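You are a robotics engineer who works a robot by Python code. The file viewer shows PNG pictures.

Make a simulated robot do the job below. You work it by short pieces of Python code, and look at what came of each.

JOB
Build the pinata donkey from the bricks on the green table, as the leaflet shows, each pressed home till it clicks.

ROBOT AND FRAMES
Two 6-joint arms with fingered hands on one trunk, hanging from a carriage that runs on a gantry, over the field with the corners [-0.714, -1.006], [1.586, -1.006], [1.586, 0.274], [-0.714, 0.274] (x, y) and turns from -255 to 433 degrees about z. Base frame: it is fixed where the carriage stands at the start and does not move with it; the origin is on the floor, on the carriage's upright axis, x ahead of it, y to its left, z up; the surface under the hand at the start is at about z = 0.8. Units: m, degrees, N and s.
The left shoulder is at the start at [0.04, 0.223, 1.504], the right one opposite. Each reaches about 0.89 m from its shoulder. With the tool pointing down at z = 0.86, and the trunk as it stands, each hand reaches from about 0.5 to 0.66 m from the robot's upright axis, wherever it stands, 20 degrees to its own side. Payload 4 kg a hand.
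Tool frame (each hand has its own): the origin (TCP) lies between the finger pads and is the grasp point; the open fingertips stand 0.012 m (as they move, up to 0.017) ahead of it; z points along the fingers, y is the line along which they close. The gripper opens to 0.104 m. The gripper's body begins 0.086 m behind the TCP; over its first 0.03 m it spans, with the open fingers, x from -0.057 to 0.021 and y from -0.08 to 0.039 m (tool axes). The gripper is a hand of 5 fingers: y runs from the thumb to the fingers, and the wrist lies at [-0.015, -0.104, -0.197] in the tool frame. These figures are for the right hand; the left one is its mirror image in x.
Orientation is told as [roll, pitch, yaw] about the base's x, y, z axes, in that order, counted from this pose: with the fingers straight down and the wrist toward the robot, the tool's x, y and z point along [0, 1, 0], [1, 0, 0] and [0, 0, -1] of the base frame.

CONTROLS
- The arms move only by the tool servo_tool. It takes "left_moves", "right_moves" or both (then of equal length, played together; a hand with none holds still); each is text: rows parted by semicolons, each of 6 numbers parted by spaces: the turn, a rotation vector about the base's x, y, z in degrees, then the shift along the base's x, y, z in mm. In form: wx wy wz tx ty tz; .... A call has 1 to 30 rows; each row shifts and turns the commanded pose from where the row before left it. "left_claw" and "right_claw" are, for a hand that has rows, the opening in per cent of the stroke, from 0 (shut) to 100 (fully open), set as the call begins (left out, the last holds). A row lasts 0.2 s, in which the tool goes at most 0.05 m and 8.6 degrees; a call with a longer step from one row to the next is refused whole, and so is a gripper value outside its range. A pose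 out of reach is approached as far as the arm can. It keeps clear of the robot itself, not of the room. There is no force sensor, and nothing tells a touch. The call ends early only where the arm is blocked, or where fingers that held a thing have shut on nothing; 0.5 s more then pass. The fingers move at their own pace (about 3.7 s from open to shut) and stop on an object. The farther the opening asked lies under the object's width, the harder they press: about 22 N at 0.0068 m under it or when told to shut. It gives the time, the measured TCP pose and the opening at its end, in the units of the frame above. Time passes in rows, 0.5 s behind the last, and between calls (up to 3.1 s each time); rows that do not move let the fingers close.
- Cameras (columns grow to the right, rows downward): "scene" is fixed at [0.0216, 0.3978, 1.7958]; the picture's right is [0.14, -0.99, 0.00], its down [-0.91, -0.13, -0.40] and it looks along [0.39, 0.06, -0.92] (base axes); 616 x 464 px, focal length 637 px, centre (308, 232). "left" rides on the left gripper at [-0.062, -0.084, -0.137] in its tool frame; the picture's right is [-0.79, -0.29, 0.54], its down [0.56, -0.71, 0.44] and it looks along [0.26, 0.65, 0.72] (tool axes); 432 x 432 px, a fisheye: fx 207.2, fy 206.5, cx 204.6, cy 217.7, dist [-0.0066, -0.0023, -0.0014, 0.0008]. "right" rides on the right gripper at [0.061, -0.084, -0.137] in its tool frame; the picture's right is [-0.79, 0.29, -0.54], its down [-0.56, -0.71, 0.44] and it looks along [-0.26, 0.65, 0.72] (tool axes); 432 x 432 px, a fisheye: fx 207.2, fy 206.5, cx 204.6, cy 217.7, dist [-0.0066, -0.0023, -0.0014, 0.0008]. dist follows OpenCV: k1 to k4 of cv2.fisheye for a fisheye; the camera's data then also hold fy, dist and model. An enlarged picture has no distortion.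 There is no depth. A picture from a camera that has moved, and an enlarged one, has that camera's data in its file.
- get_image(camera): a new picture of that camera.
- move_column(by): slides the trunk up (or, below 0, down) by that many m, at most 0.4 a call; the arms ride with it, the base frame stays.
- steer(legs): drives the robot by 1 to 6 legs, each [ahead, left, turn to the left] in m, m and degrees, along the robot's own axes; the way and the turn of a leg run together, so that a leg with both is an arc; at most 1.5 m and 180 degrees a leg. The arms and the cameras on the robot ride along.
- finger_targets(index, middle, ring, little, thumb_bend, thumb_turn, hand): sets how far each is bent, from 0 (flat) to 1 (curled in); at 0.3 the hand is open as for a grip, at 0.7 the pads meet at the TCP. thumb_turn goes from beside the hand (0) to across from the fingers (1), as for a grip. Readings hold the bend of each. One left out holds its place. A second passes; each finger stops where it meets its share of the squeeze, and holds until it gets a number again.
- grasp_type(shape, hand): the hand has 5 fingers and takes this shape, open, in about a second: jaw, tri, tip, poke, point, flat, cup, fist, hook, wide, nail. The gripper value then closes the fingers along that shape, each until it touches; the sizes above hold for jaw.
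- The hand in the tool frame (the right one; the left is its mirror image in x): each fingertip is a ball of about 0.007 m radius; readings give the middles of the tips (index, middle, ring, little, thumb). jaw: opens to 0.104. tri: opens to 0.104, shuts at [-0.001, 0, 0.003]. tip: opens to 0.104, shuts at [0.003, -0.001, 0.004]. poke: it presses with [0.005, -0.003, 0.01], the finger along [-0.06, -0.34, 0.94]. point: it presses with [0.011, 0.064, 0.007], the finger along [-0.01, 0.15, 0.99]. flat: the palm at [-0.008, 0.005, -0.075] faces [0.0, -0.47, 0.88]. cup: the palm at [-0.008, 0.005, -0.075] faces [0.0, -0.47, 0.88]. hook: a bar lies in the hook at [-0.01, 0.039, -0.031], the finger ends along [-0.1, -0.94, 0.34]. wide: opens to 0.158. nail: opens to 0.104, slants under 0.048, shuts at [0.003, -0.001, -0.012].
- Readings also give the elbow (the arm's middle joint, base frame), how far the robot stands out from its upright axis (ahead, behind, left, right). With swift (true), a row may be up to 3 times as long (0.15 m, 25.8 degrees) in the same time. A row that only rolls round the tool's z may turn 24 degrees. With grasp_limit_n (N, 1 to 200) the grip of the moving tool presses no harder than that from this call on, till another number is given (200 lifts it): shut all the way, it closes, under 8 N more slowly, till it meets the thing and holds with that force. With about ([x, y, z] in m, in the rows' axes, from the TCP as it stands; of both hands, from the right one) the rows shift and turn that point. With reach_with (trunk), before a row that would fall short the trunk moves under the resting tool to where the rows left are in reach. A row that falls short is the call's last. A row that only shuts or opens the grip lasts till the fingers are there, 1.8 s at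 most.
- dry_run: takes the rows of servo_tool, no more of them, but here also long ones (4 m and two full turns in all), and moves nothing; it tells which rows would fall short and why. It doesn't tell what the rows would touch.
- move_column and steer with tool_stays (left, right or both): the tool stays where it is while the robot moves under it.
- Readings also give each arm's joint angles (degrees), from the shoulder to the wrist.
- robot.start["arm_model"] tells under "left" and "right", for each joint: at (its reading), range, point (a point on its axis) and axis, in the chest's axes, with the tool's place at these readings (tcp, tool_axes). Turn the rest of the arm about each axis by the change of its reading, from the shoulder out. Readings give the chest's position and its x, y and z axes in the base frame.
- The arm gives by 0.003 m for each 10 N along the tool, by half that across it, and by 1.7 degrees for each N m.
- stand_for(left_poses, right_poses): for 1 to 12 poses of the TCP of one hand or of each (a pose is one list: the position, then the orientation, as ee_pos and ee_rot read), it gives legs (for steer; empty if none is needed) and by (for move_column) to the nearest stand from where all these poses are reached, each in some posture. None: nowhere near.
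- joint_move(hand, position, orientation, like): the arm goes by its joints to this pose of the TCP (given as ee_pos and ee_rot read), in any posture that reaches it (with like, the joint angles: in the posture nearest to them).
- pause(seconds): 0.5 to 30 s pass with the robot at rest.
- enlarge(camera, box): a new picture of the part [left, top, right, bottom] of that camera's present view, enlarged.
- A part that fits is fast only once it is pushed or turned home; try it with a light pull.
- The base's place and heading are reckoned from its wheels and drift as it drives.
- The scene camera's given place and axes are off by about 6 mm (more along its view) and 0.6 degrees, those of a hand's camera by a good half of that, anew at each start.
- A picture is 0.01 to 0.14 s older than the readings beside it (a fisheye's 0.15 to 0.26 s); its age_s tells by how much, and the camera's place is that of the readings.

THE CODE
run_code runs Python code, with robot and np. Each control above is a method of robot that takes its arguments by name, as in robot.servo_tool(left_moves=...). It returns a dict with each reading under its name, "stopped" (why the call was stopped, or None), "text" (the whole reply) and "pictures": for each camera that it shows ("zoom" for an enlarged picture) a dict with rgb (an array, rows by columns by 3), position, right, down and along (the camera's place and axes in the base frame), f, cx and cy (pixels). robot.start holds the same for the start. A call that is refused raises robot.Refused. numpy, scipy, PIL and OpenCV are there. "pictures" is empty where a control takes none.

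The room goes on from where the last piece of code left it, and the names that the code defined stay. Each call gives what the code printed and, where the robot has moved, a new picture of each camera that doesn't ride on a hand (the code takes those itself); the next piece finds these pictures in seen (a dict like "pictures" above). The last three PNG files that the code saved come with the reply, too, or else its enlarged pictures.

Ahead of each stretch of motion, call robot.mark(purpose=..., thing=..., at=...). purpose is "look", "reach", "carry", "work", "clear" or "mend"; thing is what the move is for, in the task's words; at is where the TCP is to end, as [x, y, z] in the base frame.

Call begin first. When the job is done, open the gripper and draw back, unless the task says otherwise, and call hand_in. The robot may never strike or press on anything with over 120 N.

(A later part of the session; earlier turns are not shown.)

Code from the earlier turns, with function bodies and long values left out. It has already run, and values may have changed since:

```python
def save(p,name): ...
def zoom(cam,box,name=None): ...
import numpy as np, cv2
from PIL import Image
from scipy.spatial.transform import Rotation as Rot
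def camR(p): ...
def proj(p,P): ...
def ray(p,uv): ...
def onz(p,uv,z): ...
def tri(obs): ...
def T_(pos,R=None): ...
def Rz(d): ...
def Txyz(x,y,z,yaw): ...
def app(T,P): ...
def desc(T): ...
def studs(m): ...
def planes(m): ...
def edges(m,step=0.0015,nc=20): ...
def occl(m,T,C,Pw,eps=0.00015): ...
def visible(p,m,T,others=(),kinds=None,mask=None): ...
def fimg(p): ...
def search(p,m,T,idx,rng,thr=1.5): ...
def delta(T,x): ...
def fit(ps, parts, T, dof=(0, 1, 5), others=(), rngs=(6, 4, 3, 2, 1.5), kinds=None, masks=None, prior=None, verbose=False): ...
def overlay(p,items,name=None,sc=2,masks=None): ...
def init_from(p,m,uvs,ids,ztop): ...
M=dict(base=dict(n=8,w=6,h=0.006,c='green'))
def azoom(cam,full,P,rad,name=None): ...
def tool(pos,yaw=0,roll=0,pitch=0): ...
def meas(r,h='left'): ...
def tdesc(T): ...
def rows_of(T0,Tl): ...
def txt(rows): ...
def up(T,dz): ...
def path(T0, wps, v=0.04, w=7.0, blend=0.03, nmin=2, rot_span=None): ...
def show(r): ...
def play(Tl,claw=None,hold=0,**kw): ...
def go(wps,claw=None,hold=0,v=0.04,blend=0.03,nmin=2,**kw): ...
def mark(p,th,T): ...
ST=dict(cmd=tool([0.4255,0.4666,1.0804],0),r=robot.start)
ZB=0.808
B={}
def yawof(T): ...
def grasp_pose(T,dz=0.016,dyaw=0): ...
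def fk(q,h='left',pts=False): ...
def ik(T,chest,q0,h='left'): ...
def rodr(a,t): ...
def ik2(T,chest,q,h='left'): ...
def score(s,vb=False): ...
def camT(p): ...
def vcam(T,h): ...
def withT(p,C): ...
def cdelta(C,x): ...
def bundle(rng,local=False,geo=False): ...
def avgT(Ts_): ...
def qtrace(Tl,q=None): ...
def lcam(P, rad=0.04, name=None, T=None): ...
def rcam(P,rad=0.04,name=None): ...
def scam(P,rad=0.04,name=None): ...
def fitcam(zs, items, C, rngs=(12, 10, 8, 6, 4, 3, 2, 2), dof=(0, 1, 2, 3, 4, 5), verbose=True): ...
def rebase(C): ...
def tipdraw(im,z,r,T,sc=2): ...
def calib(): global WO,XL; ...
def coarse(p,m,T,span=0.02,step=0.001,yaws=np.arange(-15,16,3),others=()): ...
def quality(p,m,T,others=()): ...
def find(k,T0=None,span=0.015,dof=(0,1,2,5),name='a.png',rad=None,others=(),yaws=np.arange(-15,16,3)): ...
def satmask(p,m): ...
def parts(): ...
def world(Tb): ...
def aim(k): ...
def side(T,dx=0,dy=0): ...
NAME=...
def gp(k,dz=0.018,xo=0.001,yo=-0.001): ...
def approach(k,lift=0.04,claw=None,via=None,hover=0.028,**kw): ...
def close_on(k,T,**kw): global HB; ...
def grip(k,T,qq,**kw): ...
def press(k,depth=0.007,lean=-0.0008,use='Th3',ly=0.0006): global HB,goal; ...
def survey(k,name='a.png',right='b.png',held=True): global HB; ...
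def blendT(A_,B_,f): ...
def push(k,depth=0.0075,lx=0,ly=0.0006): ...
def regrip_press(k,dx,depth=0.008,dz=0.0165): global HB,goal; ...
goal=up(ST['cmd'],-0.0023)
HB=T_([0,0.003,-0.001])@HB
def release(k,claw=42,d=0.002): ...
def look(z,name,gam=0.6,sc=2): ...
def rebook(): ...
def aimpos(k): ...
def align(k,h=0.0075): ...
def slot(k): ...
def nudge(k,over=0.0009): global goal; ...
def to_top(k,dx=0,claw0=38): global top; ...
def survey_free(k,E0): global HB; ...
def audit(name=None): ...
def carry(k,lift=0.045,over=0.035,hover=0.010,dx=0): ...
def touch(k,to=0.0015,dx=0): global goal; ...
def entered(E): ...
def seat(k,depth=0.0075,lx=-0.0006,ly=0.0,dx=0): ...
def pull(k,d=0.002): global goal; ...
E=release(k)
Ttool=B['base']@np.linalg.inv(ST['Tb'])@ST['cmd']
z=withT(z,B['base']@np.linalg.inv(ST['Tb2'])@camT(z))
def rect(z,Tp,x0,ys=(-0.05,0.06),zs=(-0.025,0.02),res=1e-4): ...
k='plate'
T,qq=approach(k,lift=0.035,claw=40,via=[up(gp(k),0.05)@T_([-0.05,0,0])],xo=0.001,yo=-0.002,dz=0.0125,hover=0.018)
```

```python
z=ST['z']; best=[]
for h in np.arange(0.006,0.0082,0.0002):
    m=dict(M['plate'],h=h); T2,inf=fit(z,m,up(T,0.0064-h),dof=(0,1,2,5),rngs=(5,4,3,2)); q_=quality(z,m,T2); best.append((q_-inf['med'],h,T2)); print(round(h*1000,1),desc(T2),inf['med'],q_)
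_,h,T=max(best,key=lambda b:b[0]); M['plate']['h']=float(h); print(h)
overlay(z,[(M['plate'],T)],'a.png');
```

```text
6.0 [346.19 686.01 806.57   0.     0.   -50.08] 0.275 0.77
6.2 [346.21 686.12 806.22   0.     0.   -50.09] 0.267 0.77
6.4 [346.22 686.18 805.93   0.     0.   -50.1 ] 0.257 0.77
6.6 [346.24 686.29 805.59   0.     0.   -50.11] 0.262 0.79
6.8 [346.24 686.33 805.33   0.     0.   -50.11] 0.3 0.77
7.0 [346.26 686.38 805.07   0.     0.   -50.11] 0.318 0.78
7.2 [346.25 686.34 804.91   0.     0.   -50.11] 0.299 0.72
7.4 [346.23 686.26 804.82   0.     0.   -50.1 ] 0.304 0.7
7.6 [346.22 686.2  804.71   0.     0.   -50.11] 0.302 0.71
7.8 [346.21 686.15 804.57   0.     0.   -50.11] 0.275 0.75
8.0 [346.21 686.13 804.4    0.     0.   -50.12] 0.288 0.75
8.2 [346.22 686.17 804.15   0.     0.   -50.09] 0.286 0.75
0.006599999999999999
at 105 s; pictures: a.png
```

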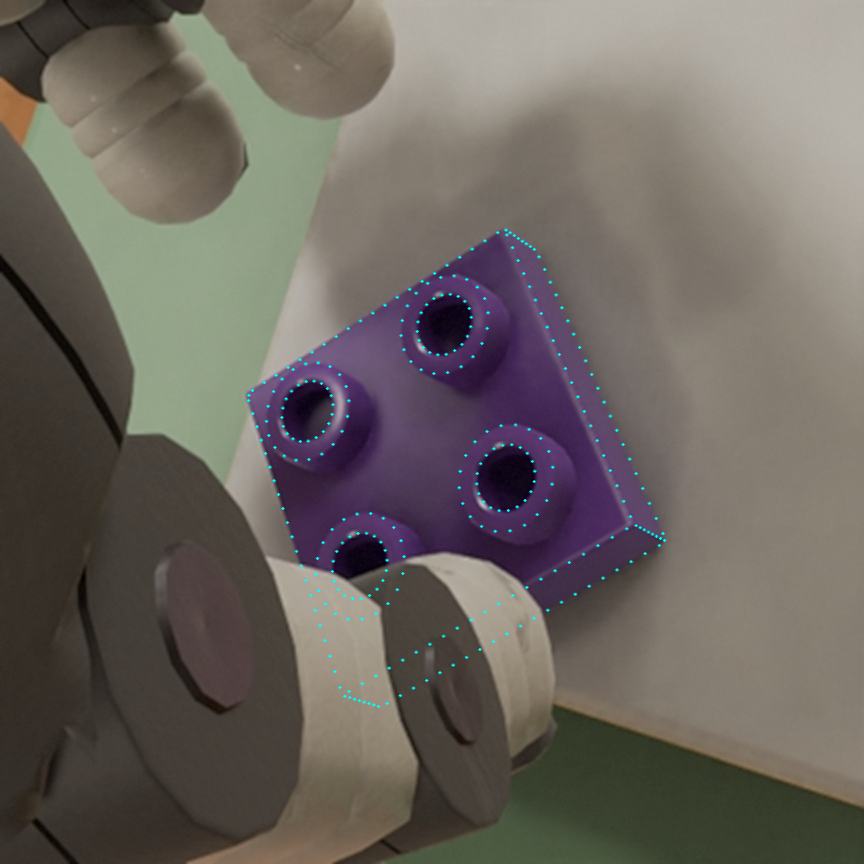

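```python
M['plate']['h']=0.0064; T=best[2][2].copy()
d=T[:3,3]-z['position']; T[:3,3]+=d/d[2]*0.0007; B[k]=T
g=gp(k,0.0112,0.001,-0.001)@T_([0,0,0],Rot.from_euler('x',-1.2,degrees=True).as_matrix())
mark('reach',NAME[k],g)
r=go([up(g,0.012),g],v=0.007,blend=0.004)
T,qq=find(k,span=0.006,dof=range(6)); print('in tool',desc(np.linalg.inv(ST['cmd'])@T))
```

```text
t 106.5 stop None cmd [347.54 685.62 817.83  -0.    -1.2   39.9 ] meas [348.5 684.5 819.9  -0.2  -1.5  39.6] w 0.0418
   tips [[-8.2, 27.5, 3.2], [10.4, 26.7, 4.4], [-0.4, -29.1, 2.7]] bend [0.55, 0.55, 0.95, 0.96, 0.53, 1.0] chest z 1.3529
plate [347.45 682.28 805.24  -0.16   0.32 -49.74] shift [ 1.3 -3.5 -1.4] q 0.84 med 0.187 sd [0.02  0.054 0.067 0.06  0.063 0.034]
in tool [ -2.51  -2.47  12.54 178.64  -0.33 179.65]
at 107 s; pictures: scene, a.png
```

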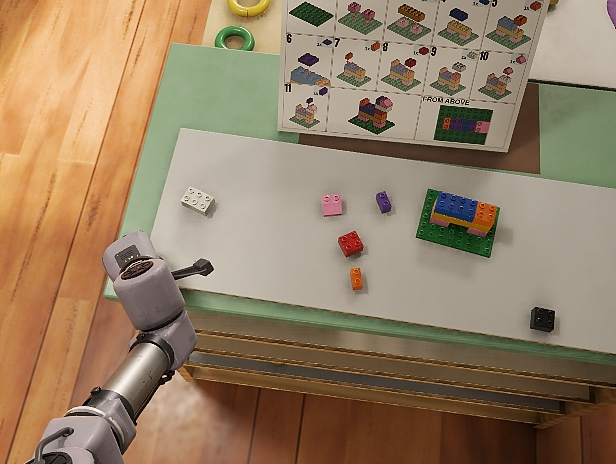

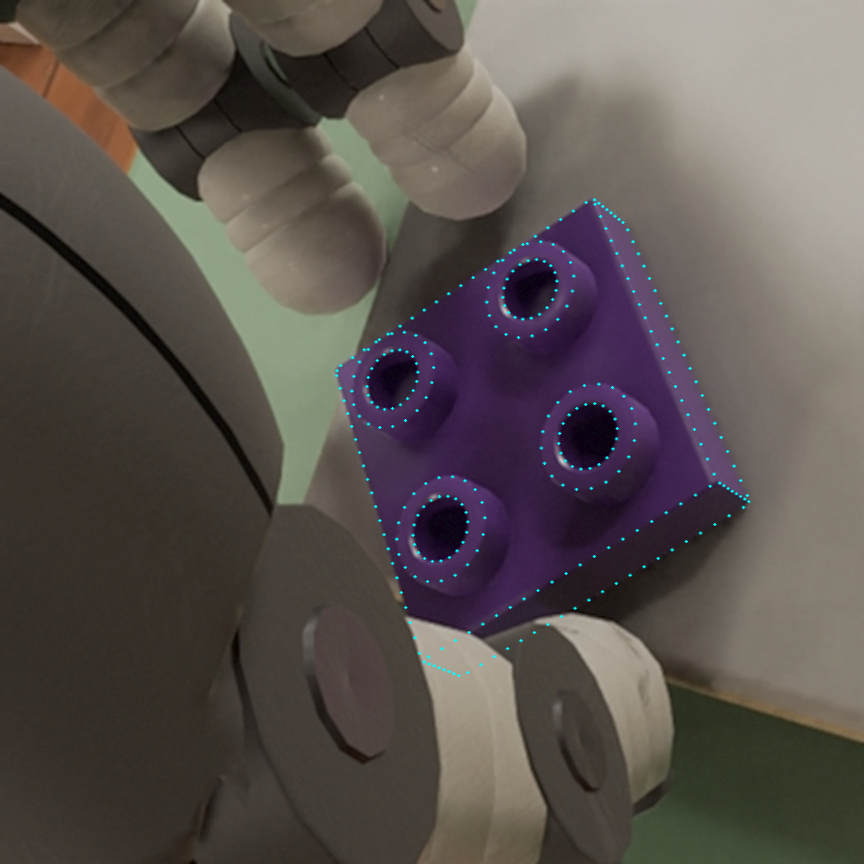

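```python
g=ST['cmd']@T_([-0.003,-0.0005,0]); mark('reach',NAME[k],g)
r=play([g],claw=0,hold=6,grasp_limit_n=12)
T,qq=find(k,T,span=0.006,dof=range(6)); HB=np.linalg.inv(ST['cmd'])@T; print('in tool',desc(HB))
```

```text
t 108.4 stop None cmd [349.08 683.   817.82  -0.    -1.2   39.9 ] meas [351.9 684.6 821.6  -0.2  -1.8  39.8] w 0.0273
   tips [[-7.0, 20.0, 6.7], [10.0, 20.8, 4.9], [-0.4, -26.0, 3.1]] bend [0.58, 0.59, 0.95, 0.96, 0.57, 1.0] chest z 1.3516
plate [347.1  680.41 803.85  -0.54   0.28 -47.59] shift [-0.4 -1.9 -1.4] q 0.79 med 0.205 sd [0.023 0.061 0.078 0.069 0.075 0.038]
in tool [ -0.72  -3.47  13.9  178.26  -0.33 177.5 ]
at 108 s; pictures: scene, a.png
```

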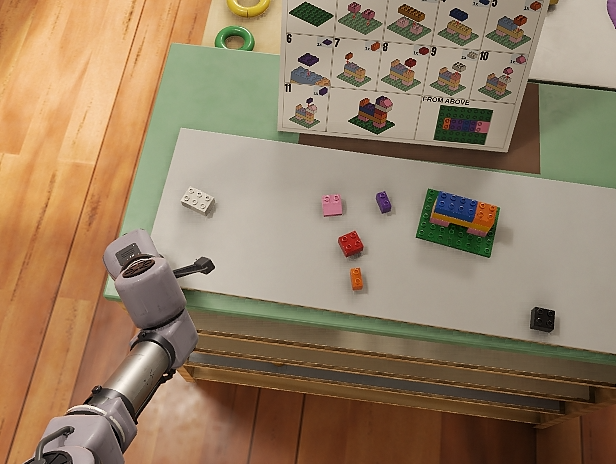

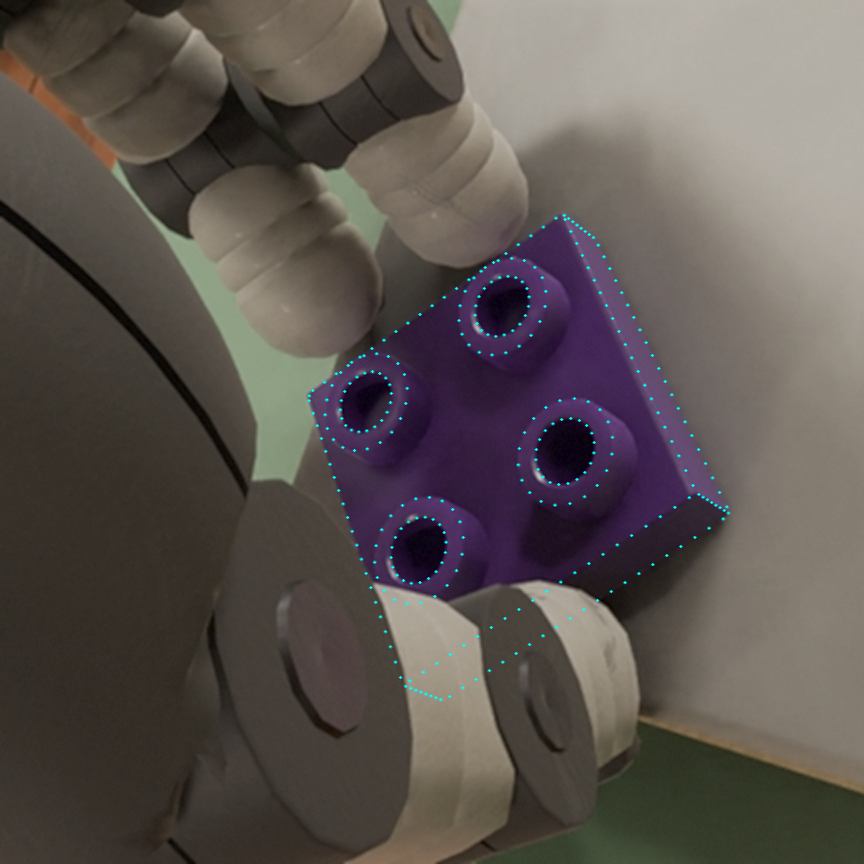

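```python
g=up(ST['cmd'],0.0016)@T_([-0.0005,0,0])
r=play([g],claw=0,hold=4,grasp_limit_n=200)
T,qq=find(k,T,span=0.006,dof=range(6)); HB=np.linalg.inv(ST['cmd'])@T; print('in tool',desc(HB))
```

```text
t 109.8 stop None cmd [349.4  682.62 819.42  -0.    -1.2   39.9 ] meas [351.6 682.5 824.3  -0.3  -1.3  39.6] w 0.0169
   tips [[-6.2, 10.4, 3.7], [9.7, 14.8, 2.0], [1.3, -17.4, 1.7]] bend [0.68, 0.65, 1.0, 1.0, 0.6, 1.0] chest z 1.3515
plate [345.18 680.   802.36  -0.11   0.08 -53.38] shift [-1.9 -0.4 -1.5] q 0.66 med 0.23 sd [0.032 0.081 0.108 0.094 0.113 0.054]
in tool [   0.7    -5.27   16.95  178.69   -0.01 -176.72]
at 110 s; pictures: scene, a.png
```

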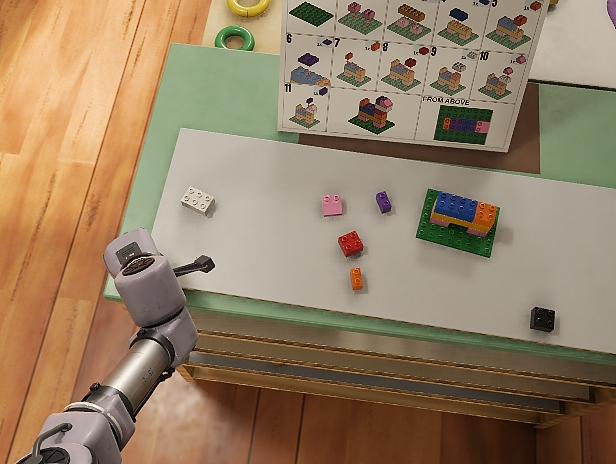

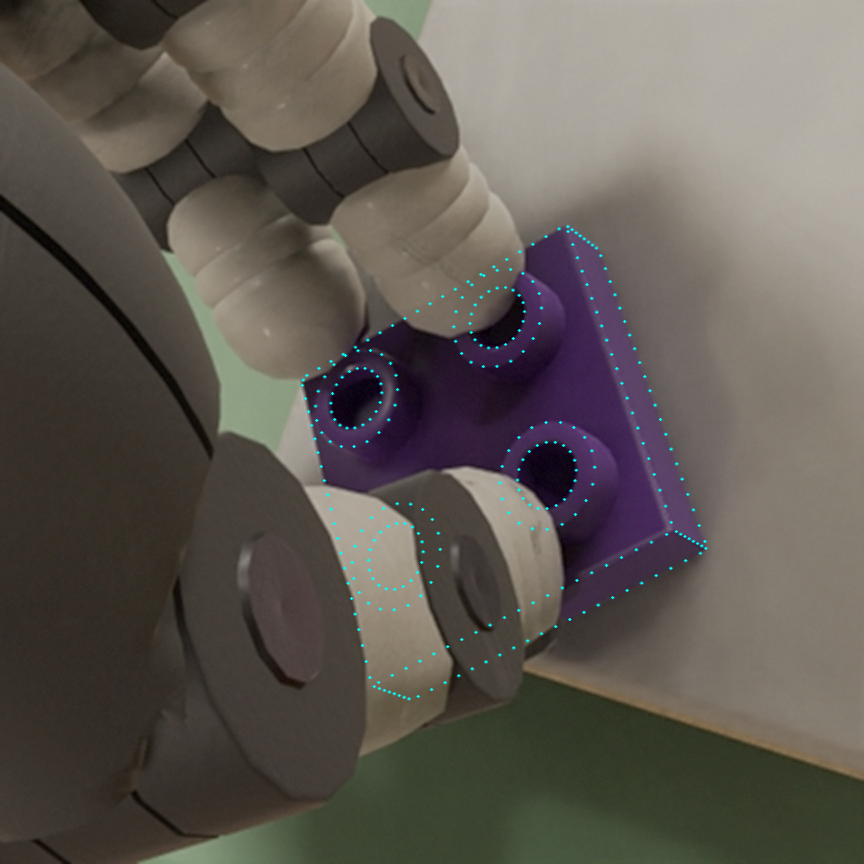

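```python
c=ST['cmd'].copy(); mark('mend',NAME[k],up(c,0.02))
B[k]=T.copy(); B[k][2,3]=0.8066
r=play([c,up(c,0.001),up(c,0.0025),up(c,0.004),up(c,0.007),up(c,0.013),up(c,0.02)],claw=42)
r=robot.grasp_type(shape='nail',hand='left'); ST['r']=r; show(r)
T,qq=find(k,span=0.008); B[k]=T
r=play([],claw=40,hold=1); print(r['left_fingertips'])
T,qq=find(k,span=0.008,rad=0.045)
```

```text
t 112.6 stop None cmd [349.4  682.62 839.42  -0.    -1.2   39.9 ] meas [348.9 681.6 839.6  -0.1  -1.2  39.7] w 0.0432
   tips [[-7.5, 28.5, 4.3], [10.7, 29.2, 3.9], [0.1, -30.6, 4.9]] bend [0.53, 0.53, 0.95, 0.96, 0.55, 1.0] chest z 1.3521
t 113.5 stop None cmd [349.4  682.62 839.42  -0.    -1.2   39.9 ] meas [348.9 681.7 839.7   0.   -1.2  39.7] w 0.0982
   tips [[-11.0, 57.0, 2.9], [10.2, -4.2, -44.0], [-0.6, -60.6, 2.0]] bend [0.32, 0.91, 0.95, 0.96, 0.33, 0.98] chest z 1.3521
plate [348.05 681.14 806.91  -0.11   0.08 -53.54] shift [2.9 1.1 0.3] q 0.95 med 0.216 sd [0.014 0.044 0.068 0.041]
t 115.4 stop None cmd [349.4  682.62 839.42  -0.    -1.2   39.9 ] meas [348.9 681.7 839.6   0.   -1.2  39.7] w 0.0395
   tips [[-8.0, 25.7, -11.6], [10.1, -4.3, -47.9], [0.6, -28.5, -11.9]] bend [0.66, 0.93, 0.96, 0.96, 0.41, 1.0] chest z 1.3521
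[[-0.008, 0.0257, -0.0116], [0.0101, -0.0043, -0.0479], [0.026, -0.0066, -0.0564], [0.042, -0.0087, -0.0624], [0.0006, -0.0285, -0.0119]]
plate [348.11 681.23 806.78  -0.11   0.08 -53.57] shift [ 0.1  0.1 -0.1] q 0.83 med 0.217 sd [0.025 0.068 0.105 0.055]
at 115 s; pictures: scene, a.png
```

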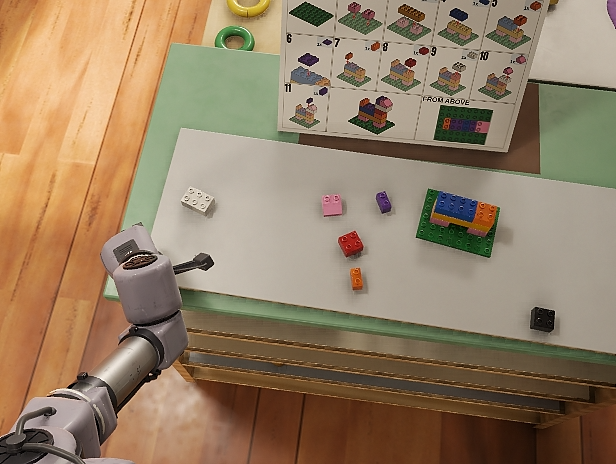

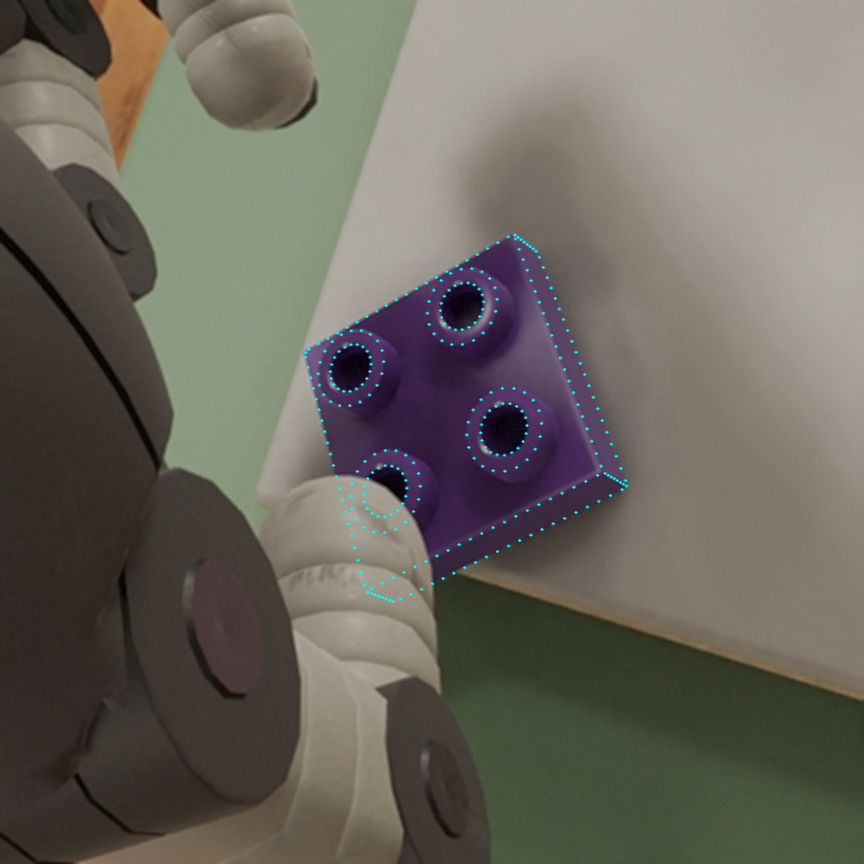

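```python
Tt=ST['cmd']
z=rcam(Tt[:3,3],0.01); c=proj(z,Tt[:3,3])[0].astype(int); zc_=dict(z); zc_['rgb']=z['rgb'][c[1]-100:c[1]+70,c[0]-85:c[0]+85]; look(zc_,'a.png',sc=6)
z=lcam(app(Tt,[-0.008,0.026,-0.012]),0.01); Image.fromarray(tipdraw(overlay(z,[]),z,r,Tt)).save('b.png')
z=ST['z']
for uv in [(257,493),(417,0),(455,572),(862,700)]:
    P=onz(z,np.array(uv)/2,T[2,3]); print((app(np.linalg.inv(T),P)*1000).round(1))
z=lcam(app(Tt,[0,-0.03,-0.012]),0.03); Image.fromarray(tipdraw(overlay(z,[]),z,r,Tt)).save('c.png')
```

```text
[[-30.6   5.   -0. ]]
[[12.5 60.7  0.1]]
[[ -7.3 -15.6  -0. ]]
[[ 29.9 -44.6  -0. ]]
at 115 s; pictures: a.png, b.png, c.png
```

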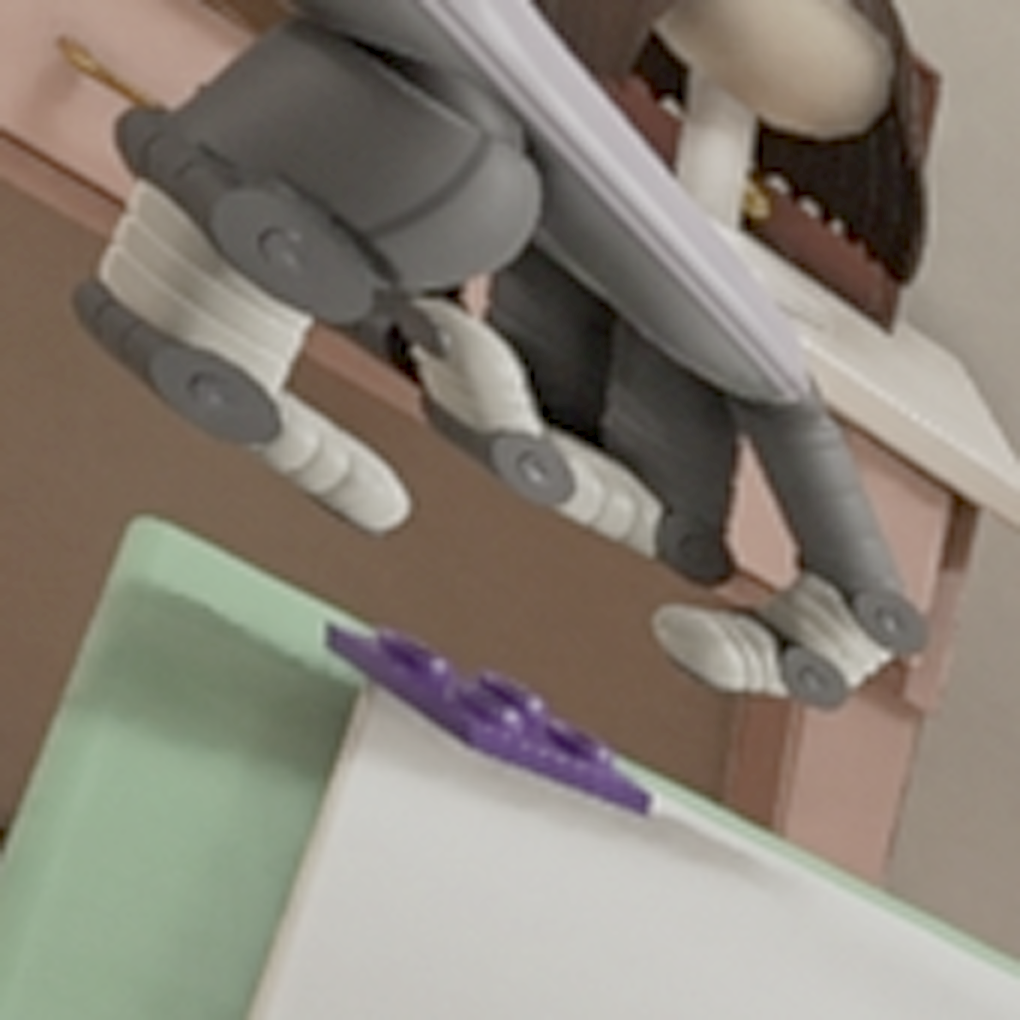

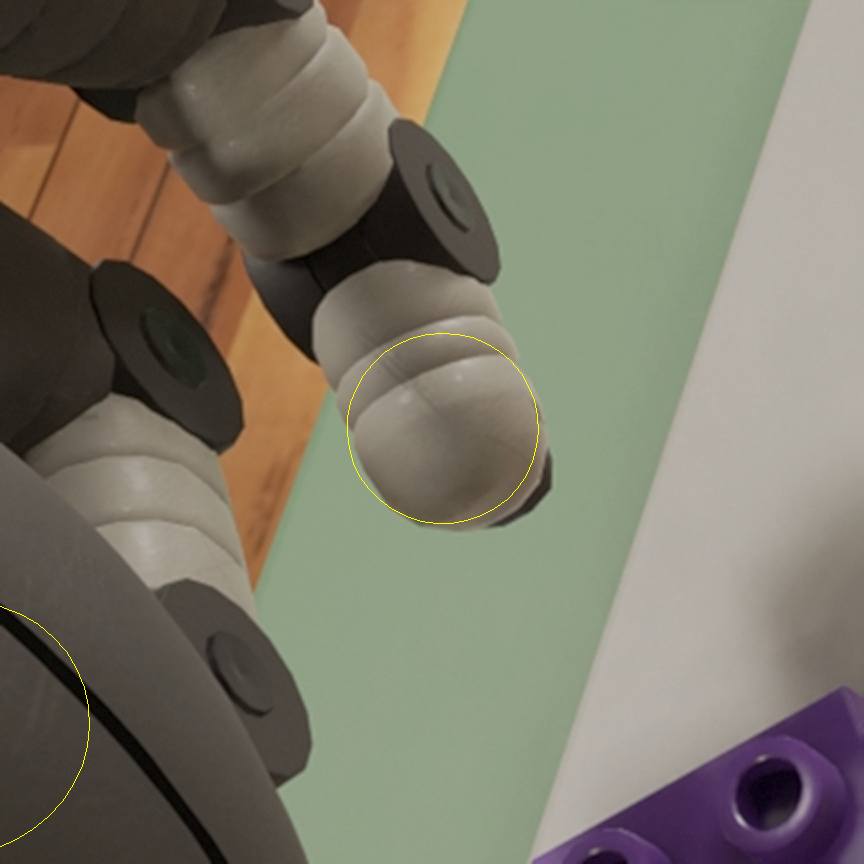

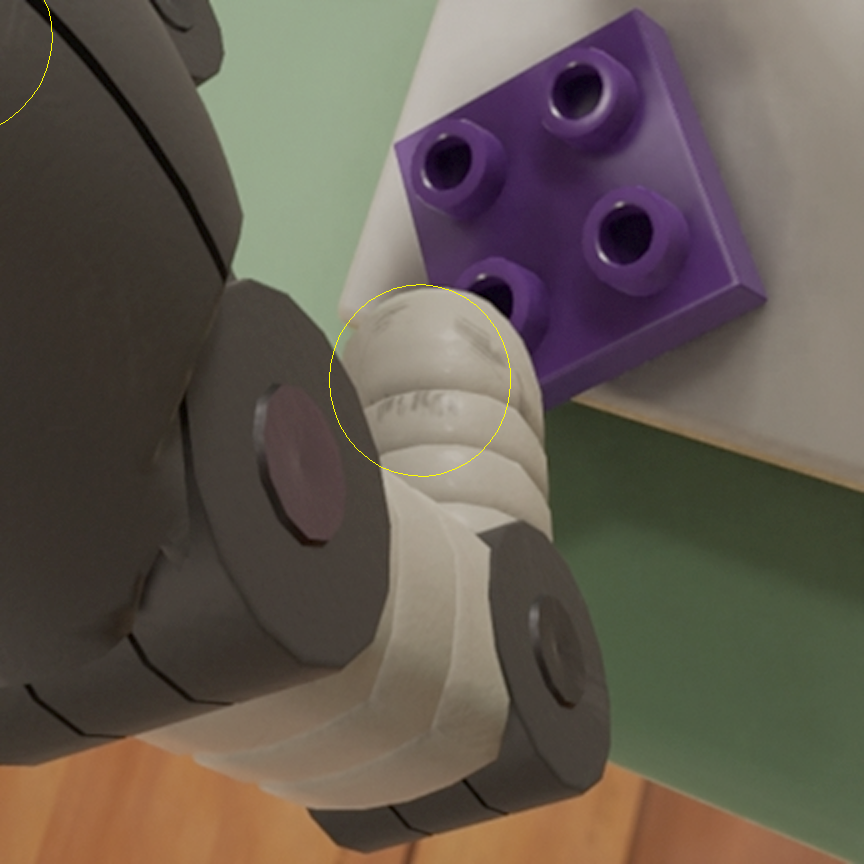

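```python
B[k]=Txyz(*T[:3,3],yawof(T))
def pinch_pose(Tk,dz,xo=-0.0037,yo=-0.002,dyaw=9): return grasp_pose(Tk,dz,dyaw)@T_([-xo,-yo,0])
g=pinch_pose(B[k],-0.0035,-0.0037,-0.0028)
mark('reach',NAME[k],g)
r=go([up(g,0.016),g],v=0.008,blend=0.005)
T,qq=find(k,span=0.006,dof=range(6)); print('in tool',desc(np.linalg.inv(ST['cmd'])@T))
Tt=ST['cmd']; z=rcam(Tt[:3,3],0.01); c=proj(z,Tt[:3,3])[0].astype(int); zc_=dict(z); zc_['rgb']=z['rgb'][c[1]-100:c[1]+50,c[0]-85:c[0]+85]; look(zc_,'b.png',sc=5)
```

```text
t 118.2 stop None cmd [347.44 685.82 803.28   0.     0.    45.43] meas [345.1 682.7 804.9   0.    0.1  45.2] w 0.0412
   tips [[-8.6, 27.4, -11.3], [9.3, -4.2, -46.9], [-1.1, -28.7, -13.0]] bend [0.64, 0.93, 0.95, 0.96, 0.42, 1.0] chest z 1.3521
plate [348.56 682.43 806.45  -0.16   0.41 -53.54] shift [ 0.5  1.2 -0.3] q 0.81 med 0.227 sd [0.02  0.065 0.075 0.072 0.079 0.049]
in tool [  -3.18   -1.63   -3.17  179.84   -0.41 -171.03]
at 118 s; pictures: scene, a.png, b.png
```

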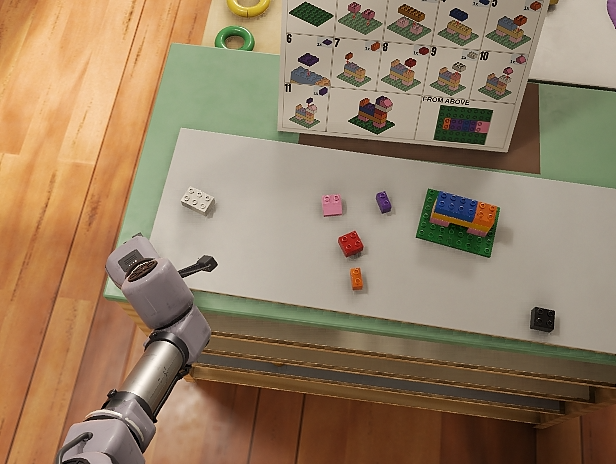

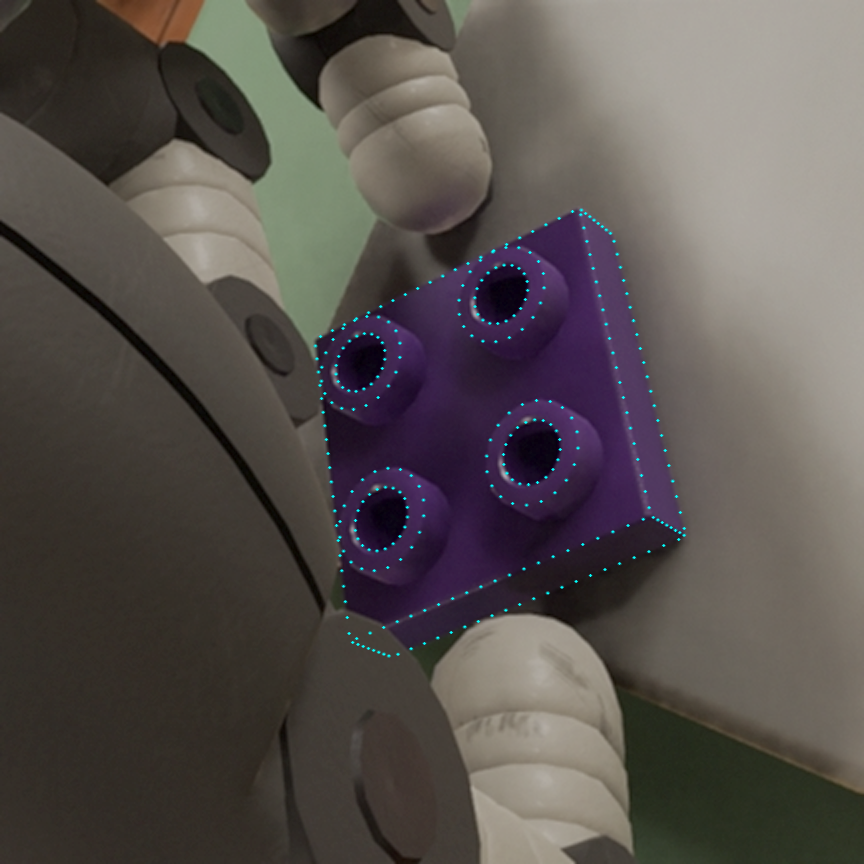

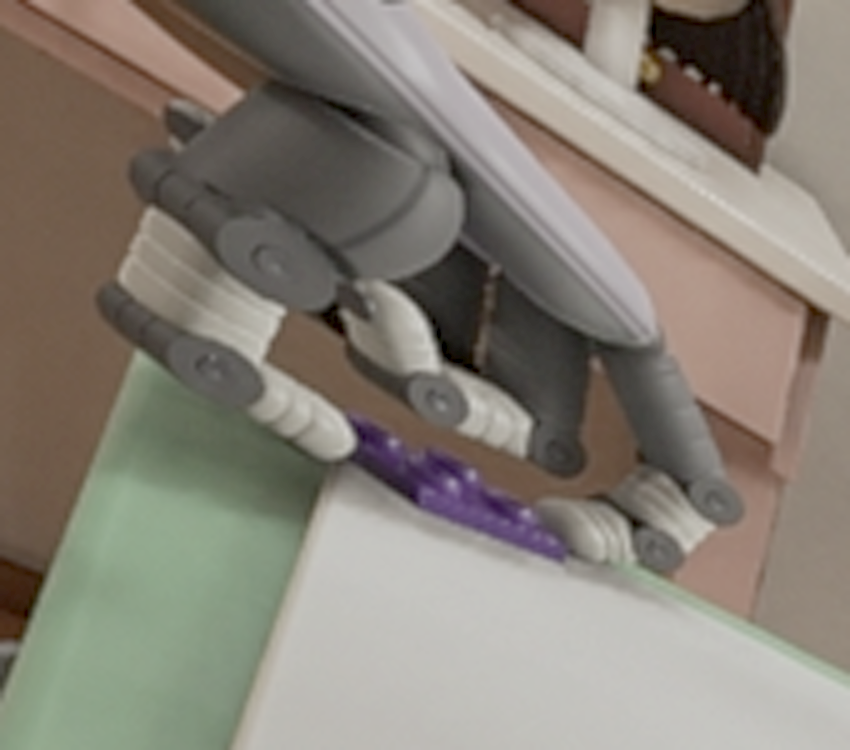

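```python
g=up(ST['cmd'],-0.0013)@T_([0.0005,0,0])
r=play([g],claw=0,hold=7,grasp_limit_n=5)
T,qq=find(k,span=0.006,dof=range(6)); print('in tool',desc(np.linalg.inv(ST['cmd'])@T))
Tt=ST['cmd']; z=rcam(Tt[:3,3],0.01); c=proj(z,Tt[:3,3])[0].astype(int); zc_=dict(z); zc_['rgb']=z['rgb'][c[1]-100:c[1]+50,c[0]-85:c[0]+85]; look(zc_,'b.png',sc=5)
```

```text
t 120.0 stop None cmd [347.08 686.17 801.98   0.     0.    45.43] meas [346.5 684.9 803.1   0.    0.   45.2] w 0.028
   tips [[-7.6, 19.1, -11.7], [10.7, -3.5, -53.6], [-0.3, -21.7, -14.0]] bend [0.71, 0.98, 1.0, 1.0, 0.5, 1.0] chest z 1.3521
plate [348.5  681.8  805.78   0.16   0.23 -54.  ] shift [ 0.4  0.6 -1. ] q 0.79 med 0.215 sd [0.019 0.064 0.072 0.069 0.07  0.045]
in tool [  -4.08   -2.13   -3.8  -179.84   -0.23 -170.58]
at 120 s; pictures: scene, a.png, b.png
```

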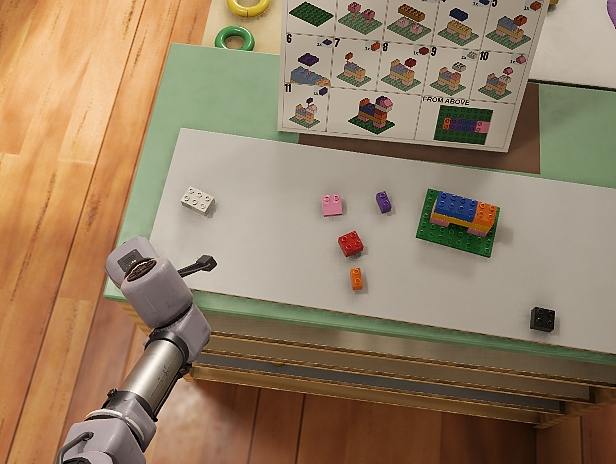

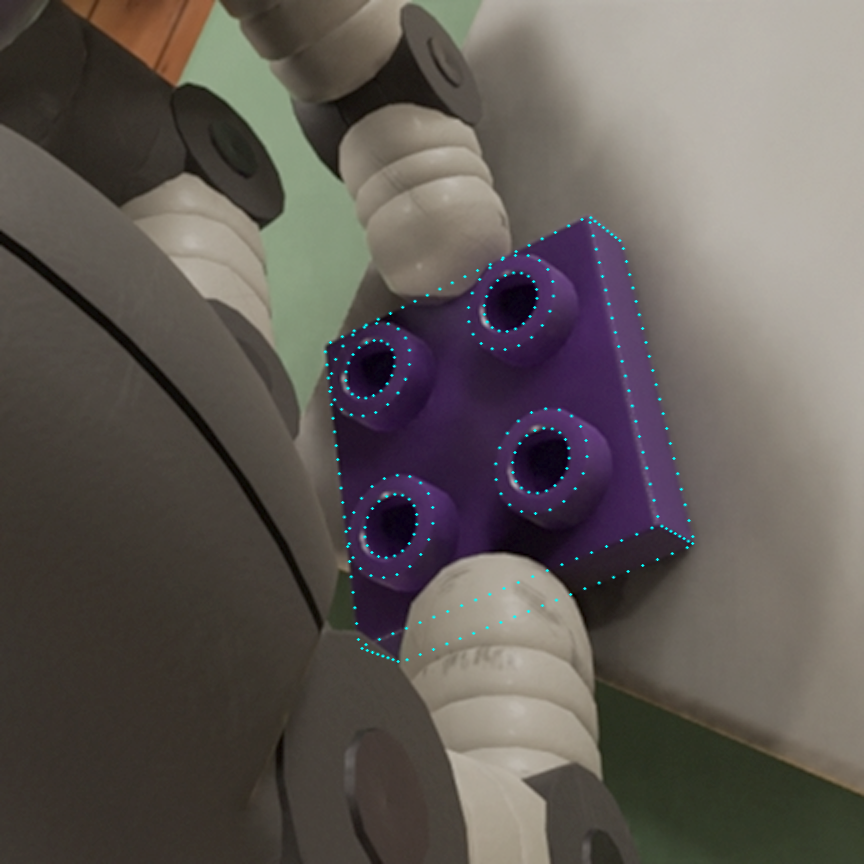

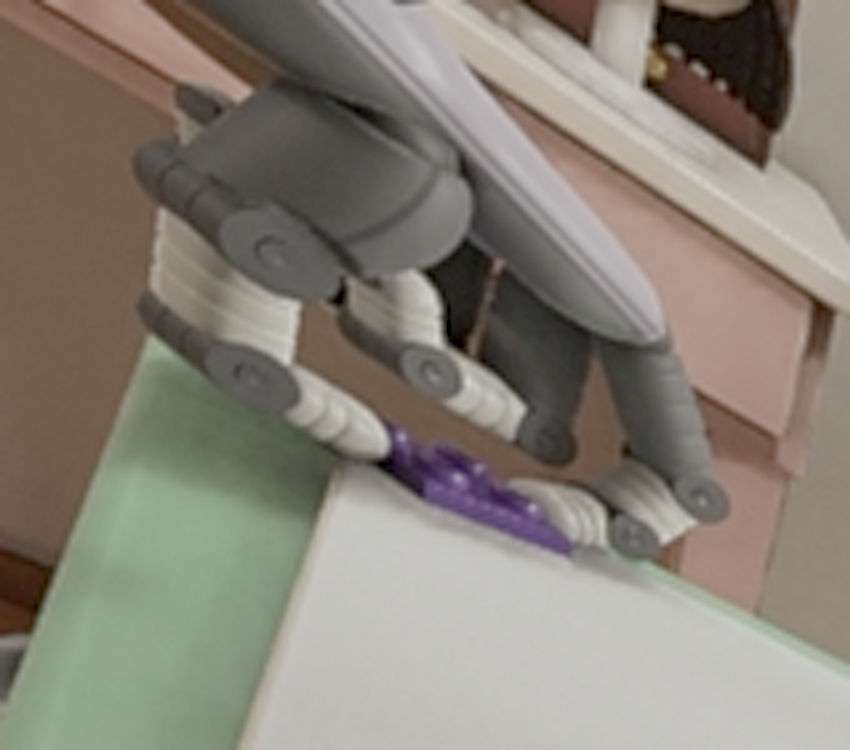

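```python
HB=np.linalg.inv(ST['cmd'])@T; c=ST['cmd'].copy()
mark('carry',NAME[k],B['base']@slot(k)@np.linalg.inv(HB))
r=play([up(c,0.002),up(c,0.005),up(c,0.009)])
z=lcam(app(ST['cmd'],HB[:3,3]),0.04); 
for T0 in (ST['cmd']@HB,B[k]):
    T2,_=coarse(z,M[k],T0,0.004,0.0005,(-3,0,3)); T2,inf=fit(z,M[k],T2,dof=(0,1,2,5),rngs=(8,6,4,3)); T2,inf=fit(z,M[k],T2,dof=range(6),rngs=(8,6,4,3,2)); print(desc(T2),quality(z,M[k],T2),desc(np.linalg.inv(ST['cmd'])@T2))
overlay(z,[(M[k],ST['cmd']@HB)],'a.png')
Tt=ST['cmd']; z=rcam(Tt[:3,3],0.01); c=proj(z,Tt[:3,3])[0].astype(int); zc_=dict(z); zc_['rgb']=z['rgb'][c[1]-100:c[1]+50,c[0]-85:c[0]+85]; look(zc_,'b.png',sc=5)
```

```text
t 121.0 stop None cmd [347.08 686.17 810.98   0.     0.    45.43] meas [343.9 683.4 810.8   0.    0.   45.2] w 0.0271
   tips [[-7.6, 19.1, -11.7], [10.0, -3.5, -57.3], [0.1, -21.2, -12.6]] bend [0.71, 1.0, 1.0, 1.0, 0.5, 1.0] chest z 1.3521
[348.54 681.58 812.64   3.27   0.28 -54.11] 0.77 [  -4.26   -2.24   -1.66 -176.73   -0.28 -170.47]
[348.54 681.58 812.64   3.25   0.29 -54.1 ] 0.77 [  -4.26   -2.25   -1.67 -176.75   -0.29 -170.47]
at 121 s; pictures: scene, a.png, b.png
```

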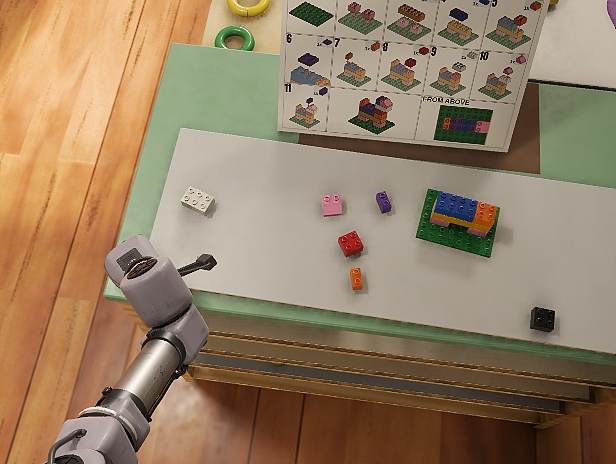

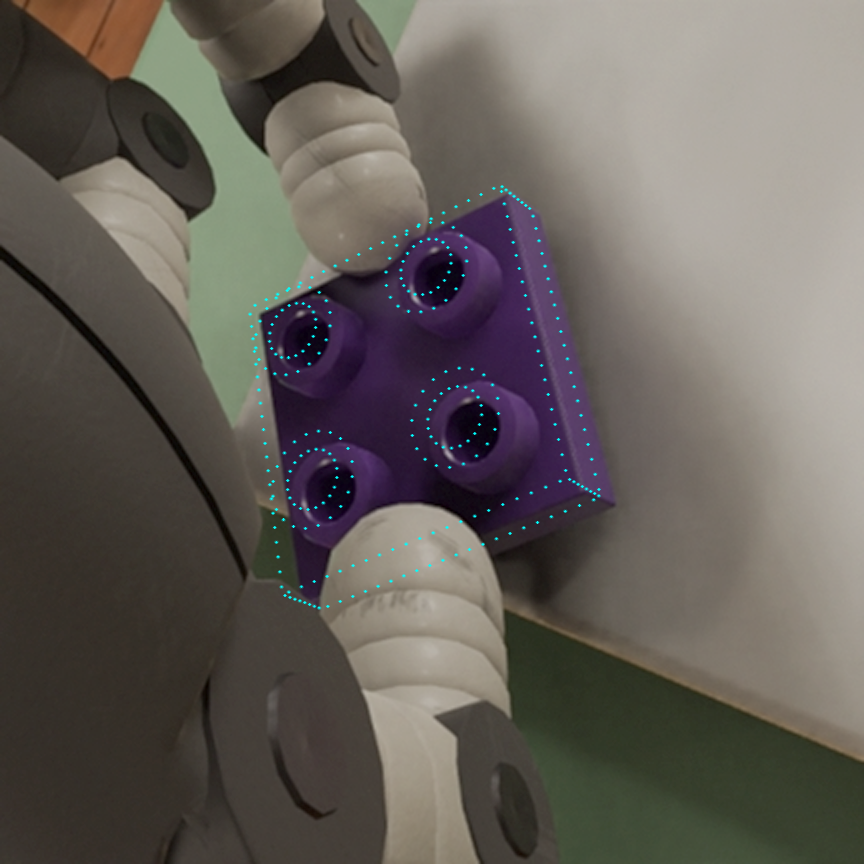

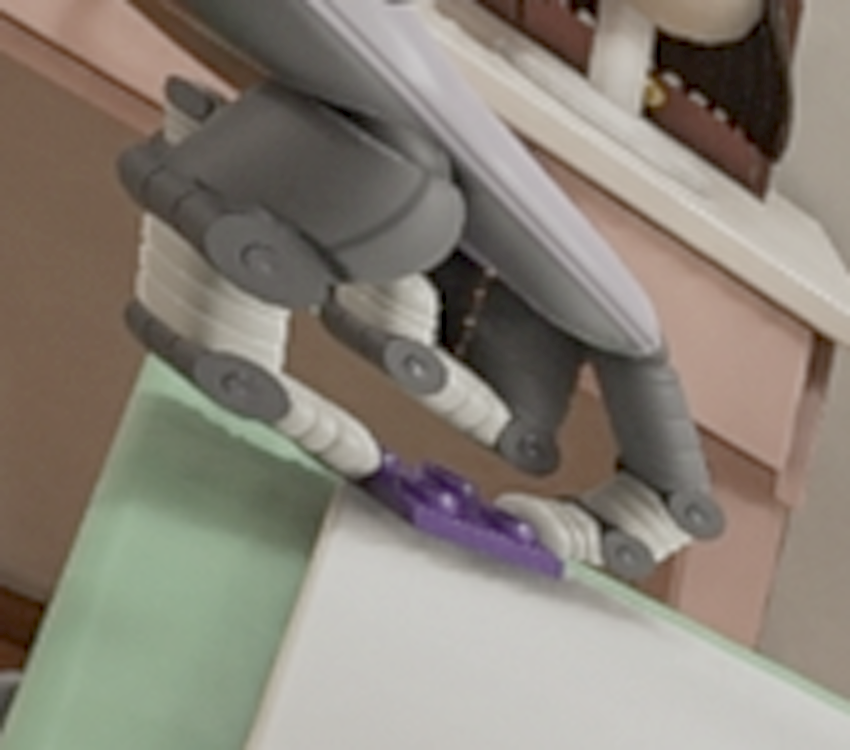

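```python
HB=np.linalg.inv(ST['cmd'])@T2; print(desc(HB))
goal=B['base']@slot(k)@np.linalg.inv(HB); print(tdesc(goal))
mid=blendT(ST['cmd'],goal,0.3); mid[:3,3]=[0.395,0.55,0.822]
r=go(mid,v=0.035)
T,qq=find(k,ST['cmd']@HB,span=0.004,dof=range(6)); HB=np.linalg.inv(ST['cmd'])@T; print('in tool',desc(HB))
Tt=ST['cmd']; z=rcam(Tt[:3,3],0.01); c=proj(z,Tt[:3,3])[0].astype(int); zc_=dict(z); zc_['rgb']=z['rgb'][c[1]-100:c[1]+50,c[0]-85:c[0]+85]; look(zc_,'b.png',sc=5)
```

```text
[  -4.26   -2.25   -1.67 -176.75   -0.29 -170.47]
[511.39 212.19 870.33   0.25   3.25  -0.04]
t 122.8 stop None cmd [395.   550.   822.     0.35   0.94  31.79] meas [393.2 547.1 822.3   0.3   1.   31.8] w 0.0267
   tips [[-7.6, 19.1, -11.7], [10.0, -3.5, -57.3], [0.1, -21.2, -12.6]] bend [0.71, 1.0, 1.0, 1.0, 0.5, 1.0] chest z 1.3521
plate [395.4  545.29 823.43   2.81   0.27 -67.86] shift [ 0.   0.1 -0.2] q 0.82 med 0.198 sd [0.024 0.047 0.06  0.062 0.076 0.047]
in tool [  -4.21   -2.16   -1.42 -176.21   -0.08 -170.35]
at 123 s; pictures: scene, a.png, b.png
```

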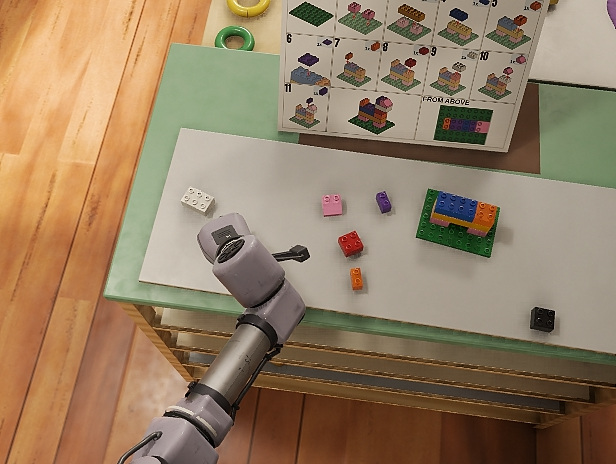

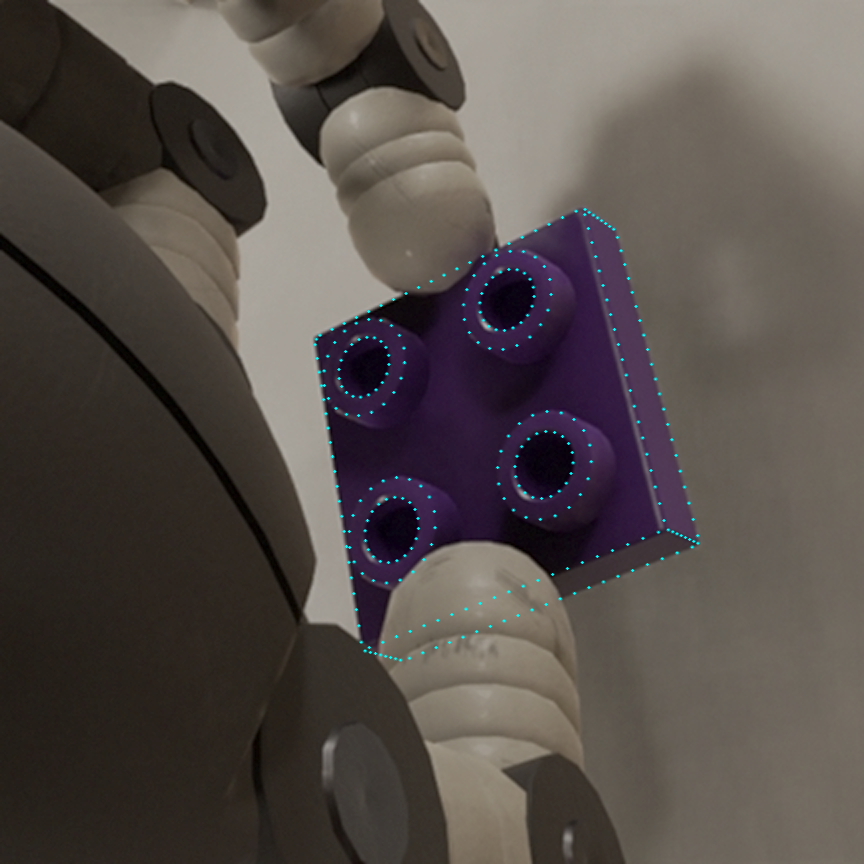

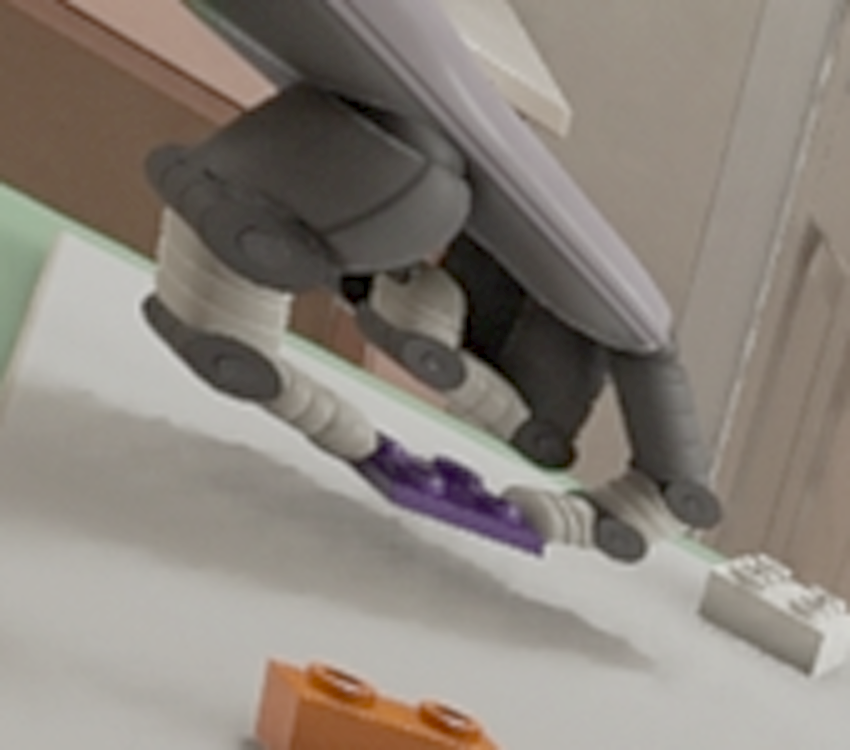

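```python
HBp=HB@T_([0,0,-0.0001],Rot.from_euler('x',0.3,degrees=True).as_matrix())
goal=B['base']@slot(k)@np.linalg.inv(HBp); goal[:3,3]+=[0,0.001,-0.0007]
a=blendT(ST['cmd'],goal,0.3); a[2,3]=0.868
mark('carry',NAME[k],goal)
Tl=path(ST['cmd'],[a,side(up(goal,0.028),-0.02),up(goal,0.009)],v=0.04,blend=0.02)
print([desc(np.linalg.inv(B['base']@slot(k))@T@HB)[:3].round(0).tolist() for T in Tl])
play(Tl); E=survey(k)
```

```text
[[-308.0, -165.0, -46.0], [-290.0, -156.0, -37.0], [-261.0, -140.0, -23.0], [-231.0, -124.0, -9.0], [-201.0, -107.0, 0.0], [-170.0, -88.0, 5.0], [-139.0, -70.0, 10.0], [-108.0, -52.0, 14.0], [-77.0, -33.0, 19.0], [-46.0, -15.0, 24.0], [-20.0, -2.0, 23.0], [-5.0, -0.0, 13.0], [-1.0, -0.0, 8.0]]
t 125.9 stop None cmd [511.29 213.16 878.98   0.6    4.05   0.09] meas [508.2 211.4 879.3   0.7   3.8   0.1] w 0.0269
   tips [[-7.6, 19.1, -11.7], [10.0, -3.5, -57.3], [-1.1, -21.2, -12.7]] bend [0.71, 1.0, 1.0, 1.0, 0.5, 1.0] chest z 1.3521
L base [507.82 192.13 807.81  -0.38  -0.07 -99.64] 0.342 R base [506.5  192.52 807.72  -0.07  -0.01 -99.52] 0.282 
hand [  -4.86   -2.36   -1.4  -175.29   -2.29 -172.19] 
err L [ 0.   -2.17  8.67  0.81  2.43  1.82] 0.271 257 
err L+R [-0.03 -2.07  8.58  1.    2.4   1.75] 0.298
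at 126 s; pictures: scene, a.png, b.png
```

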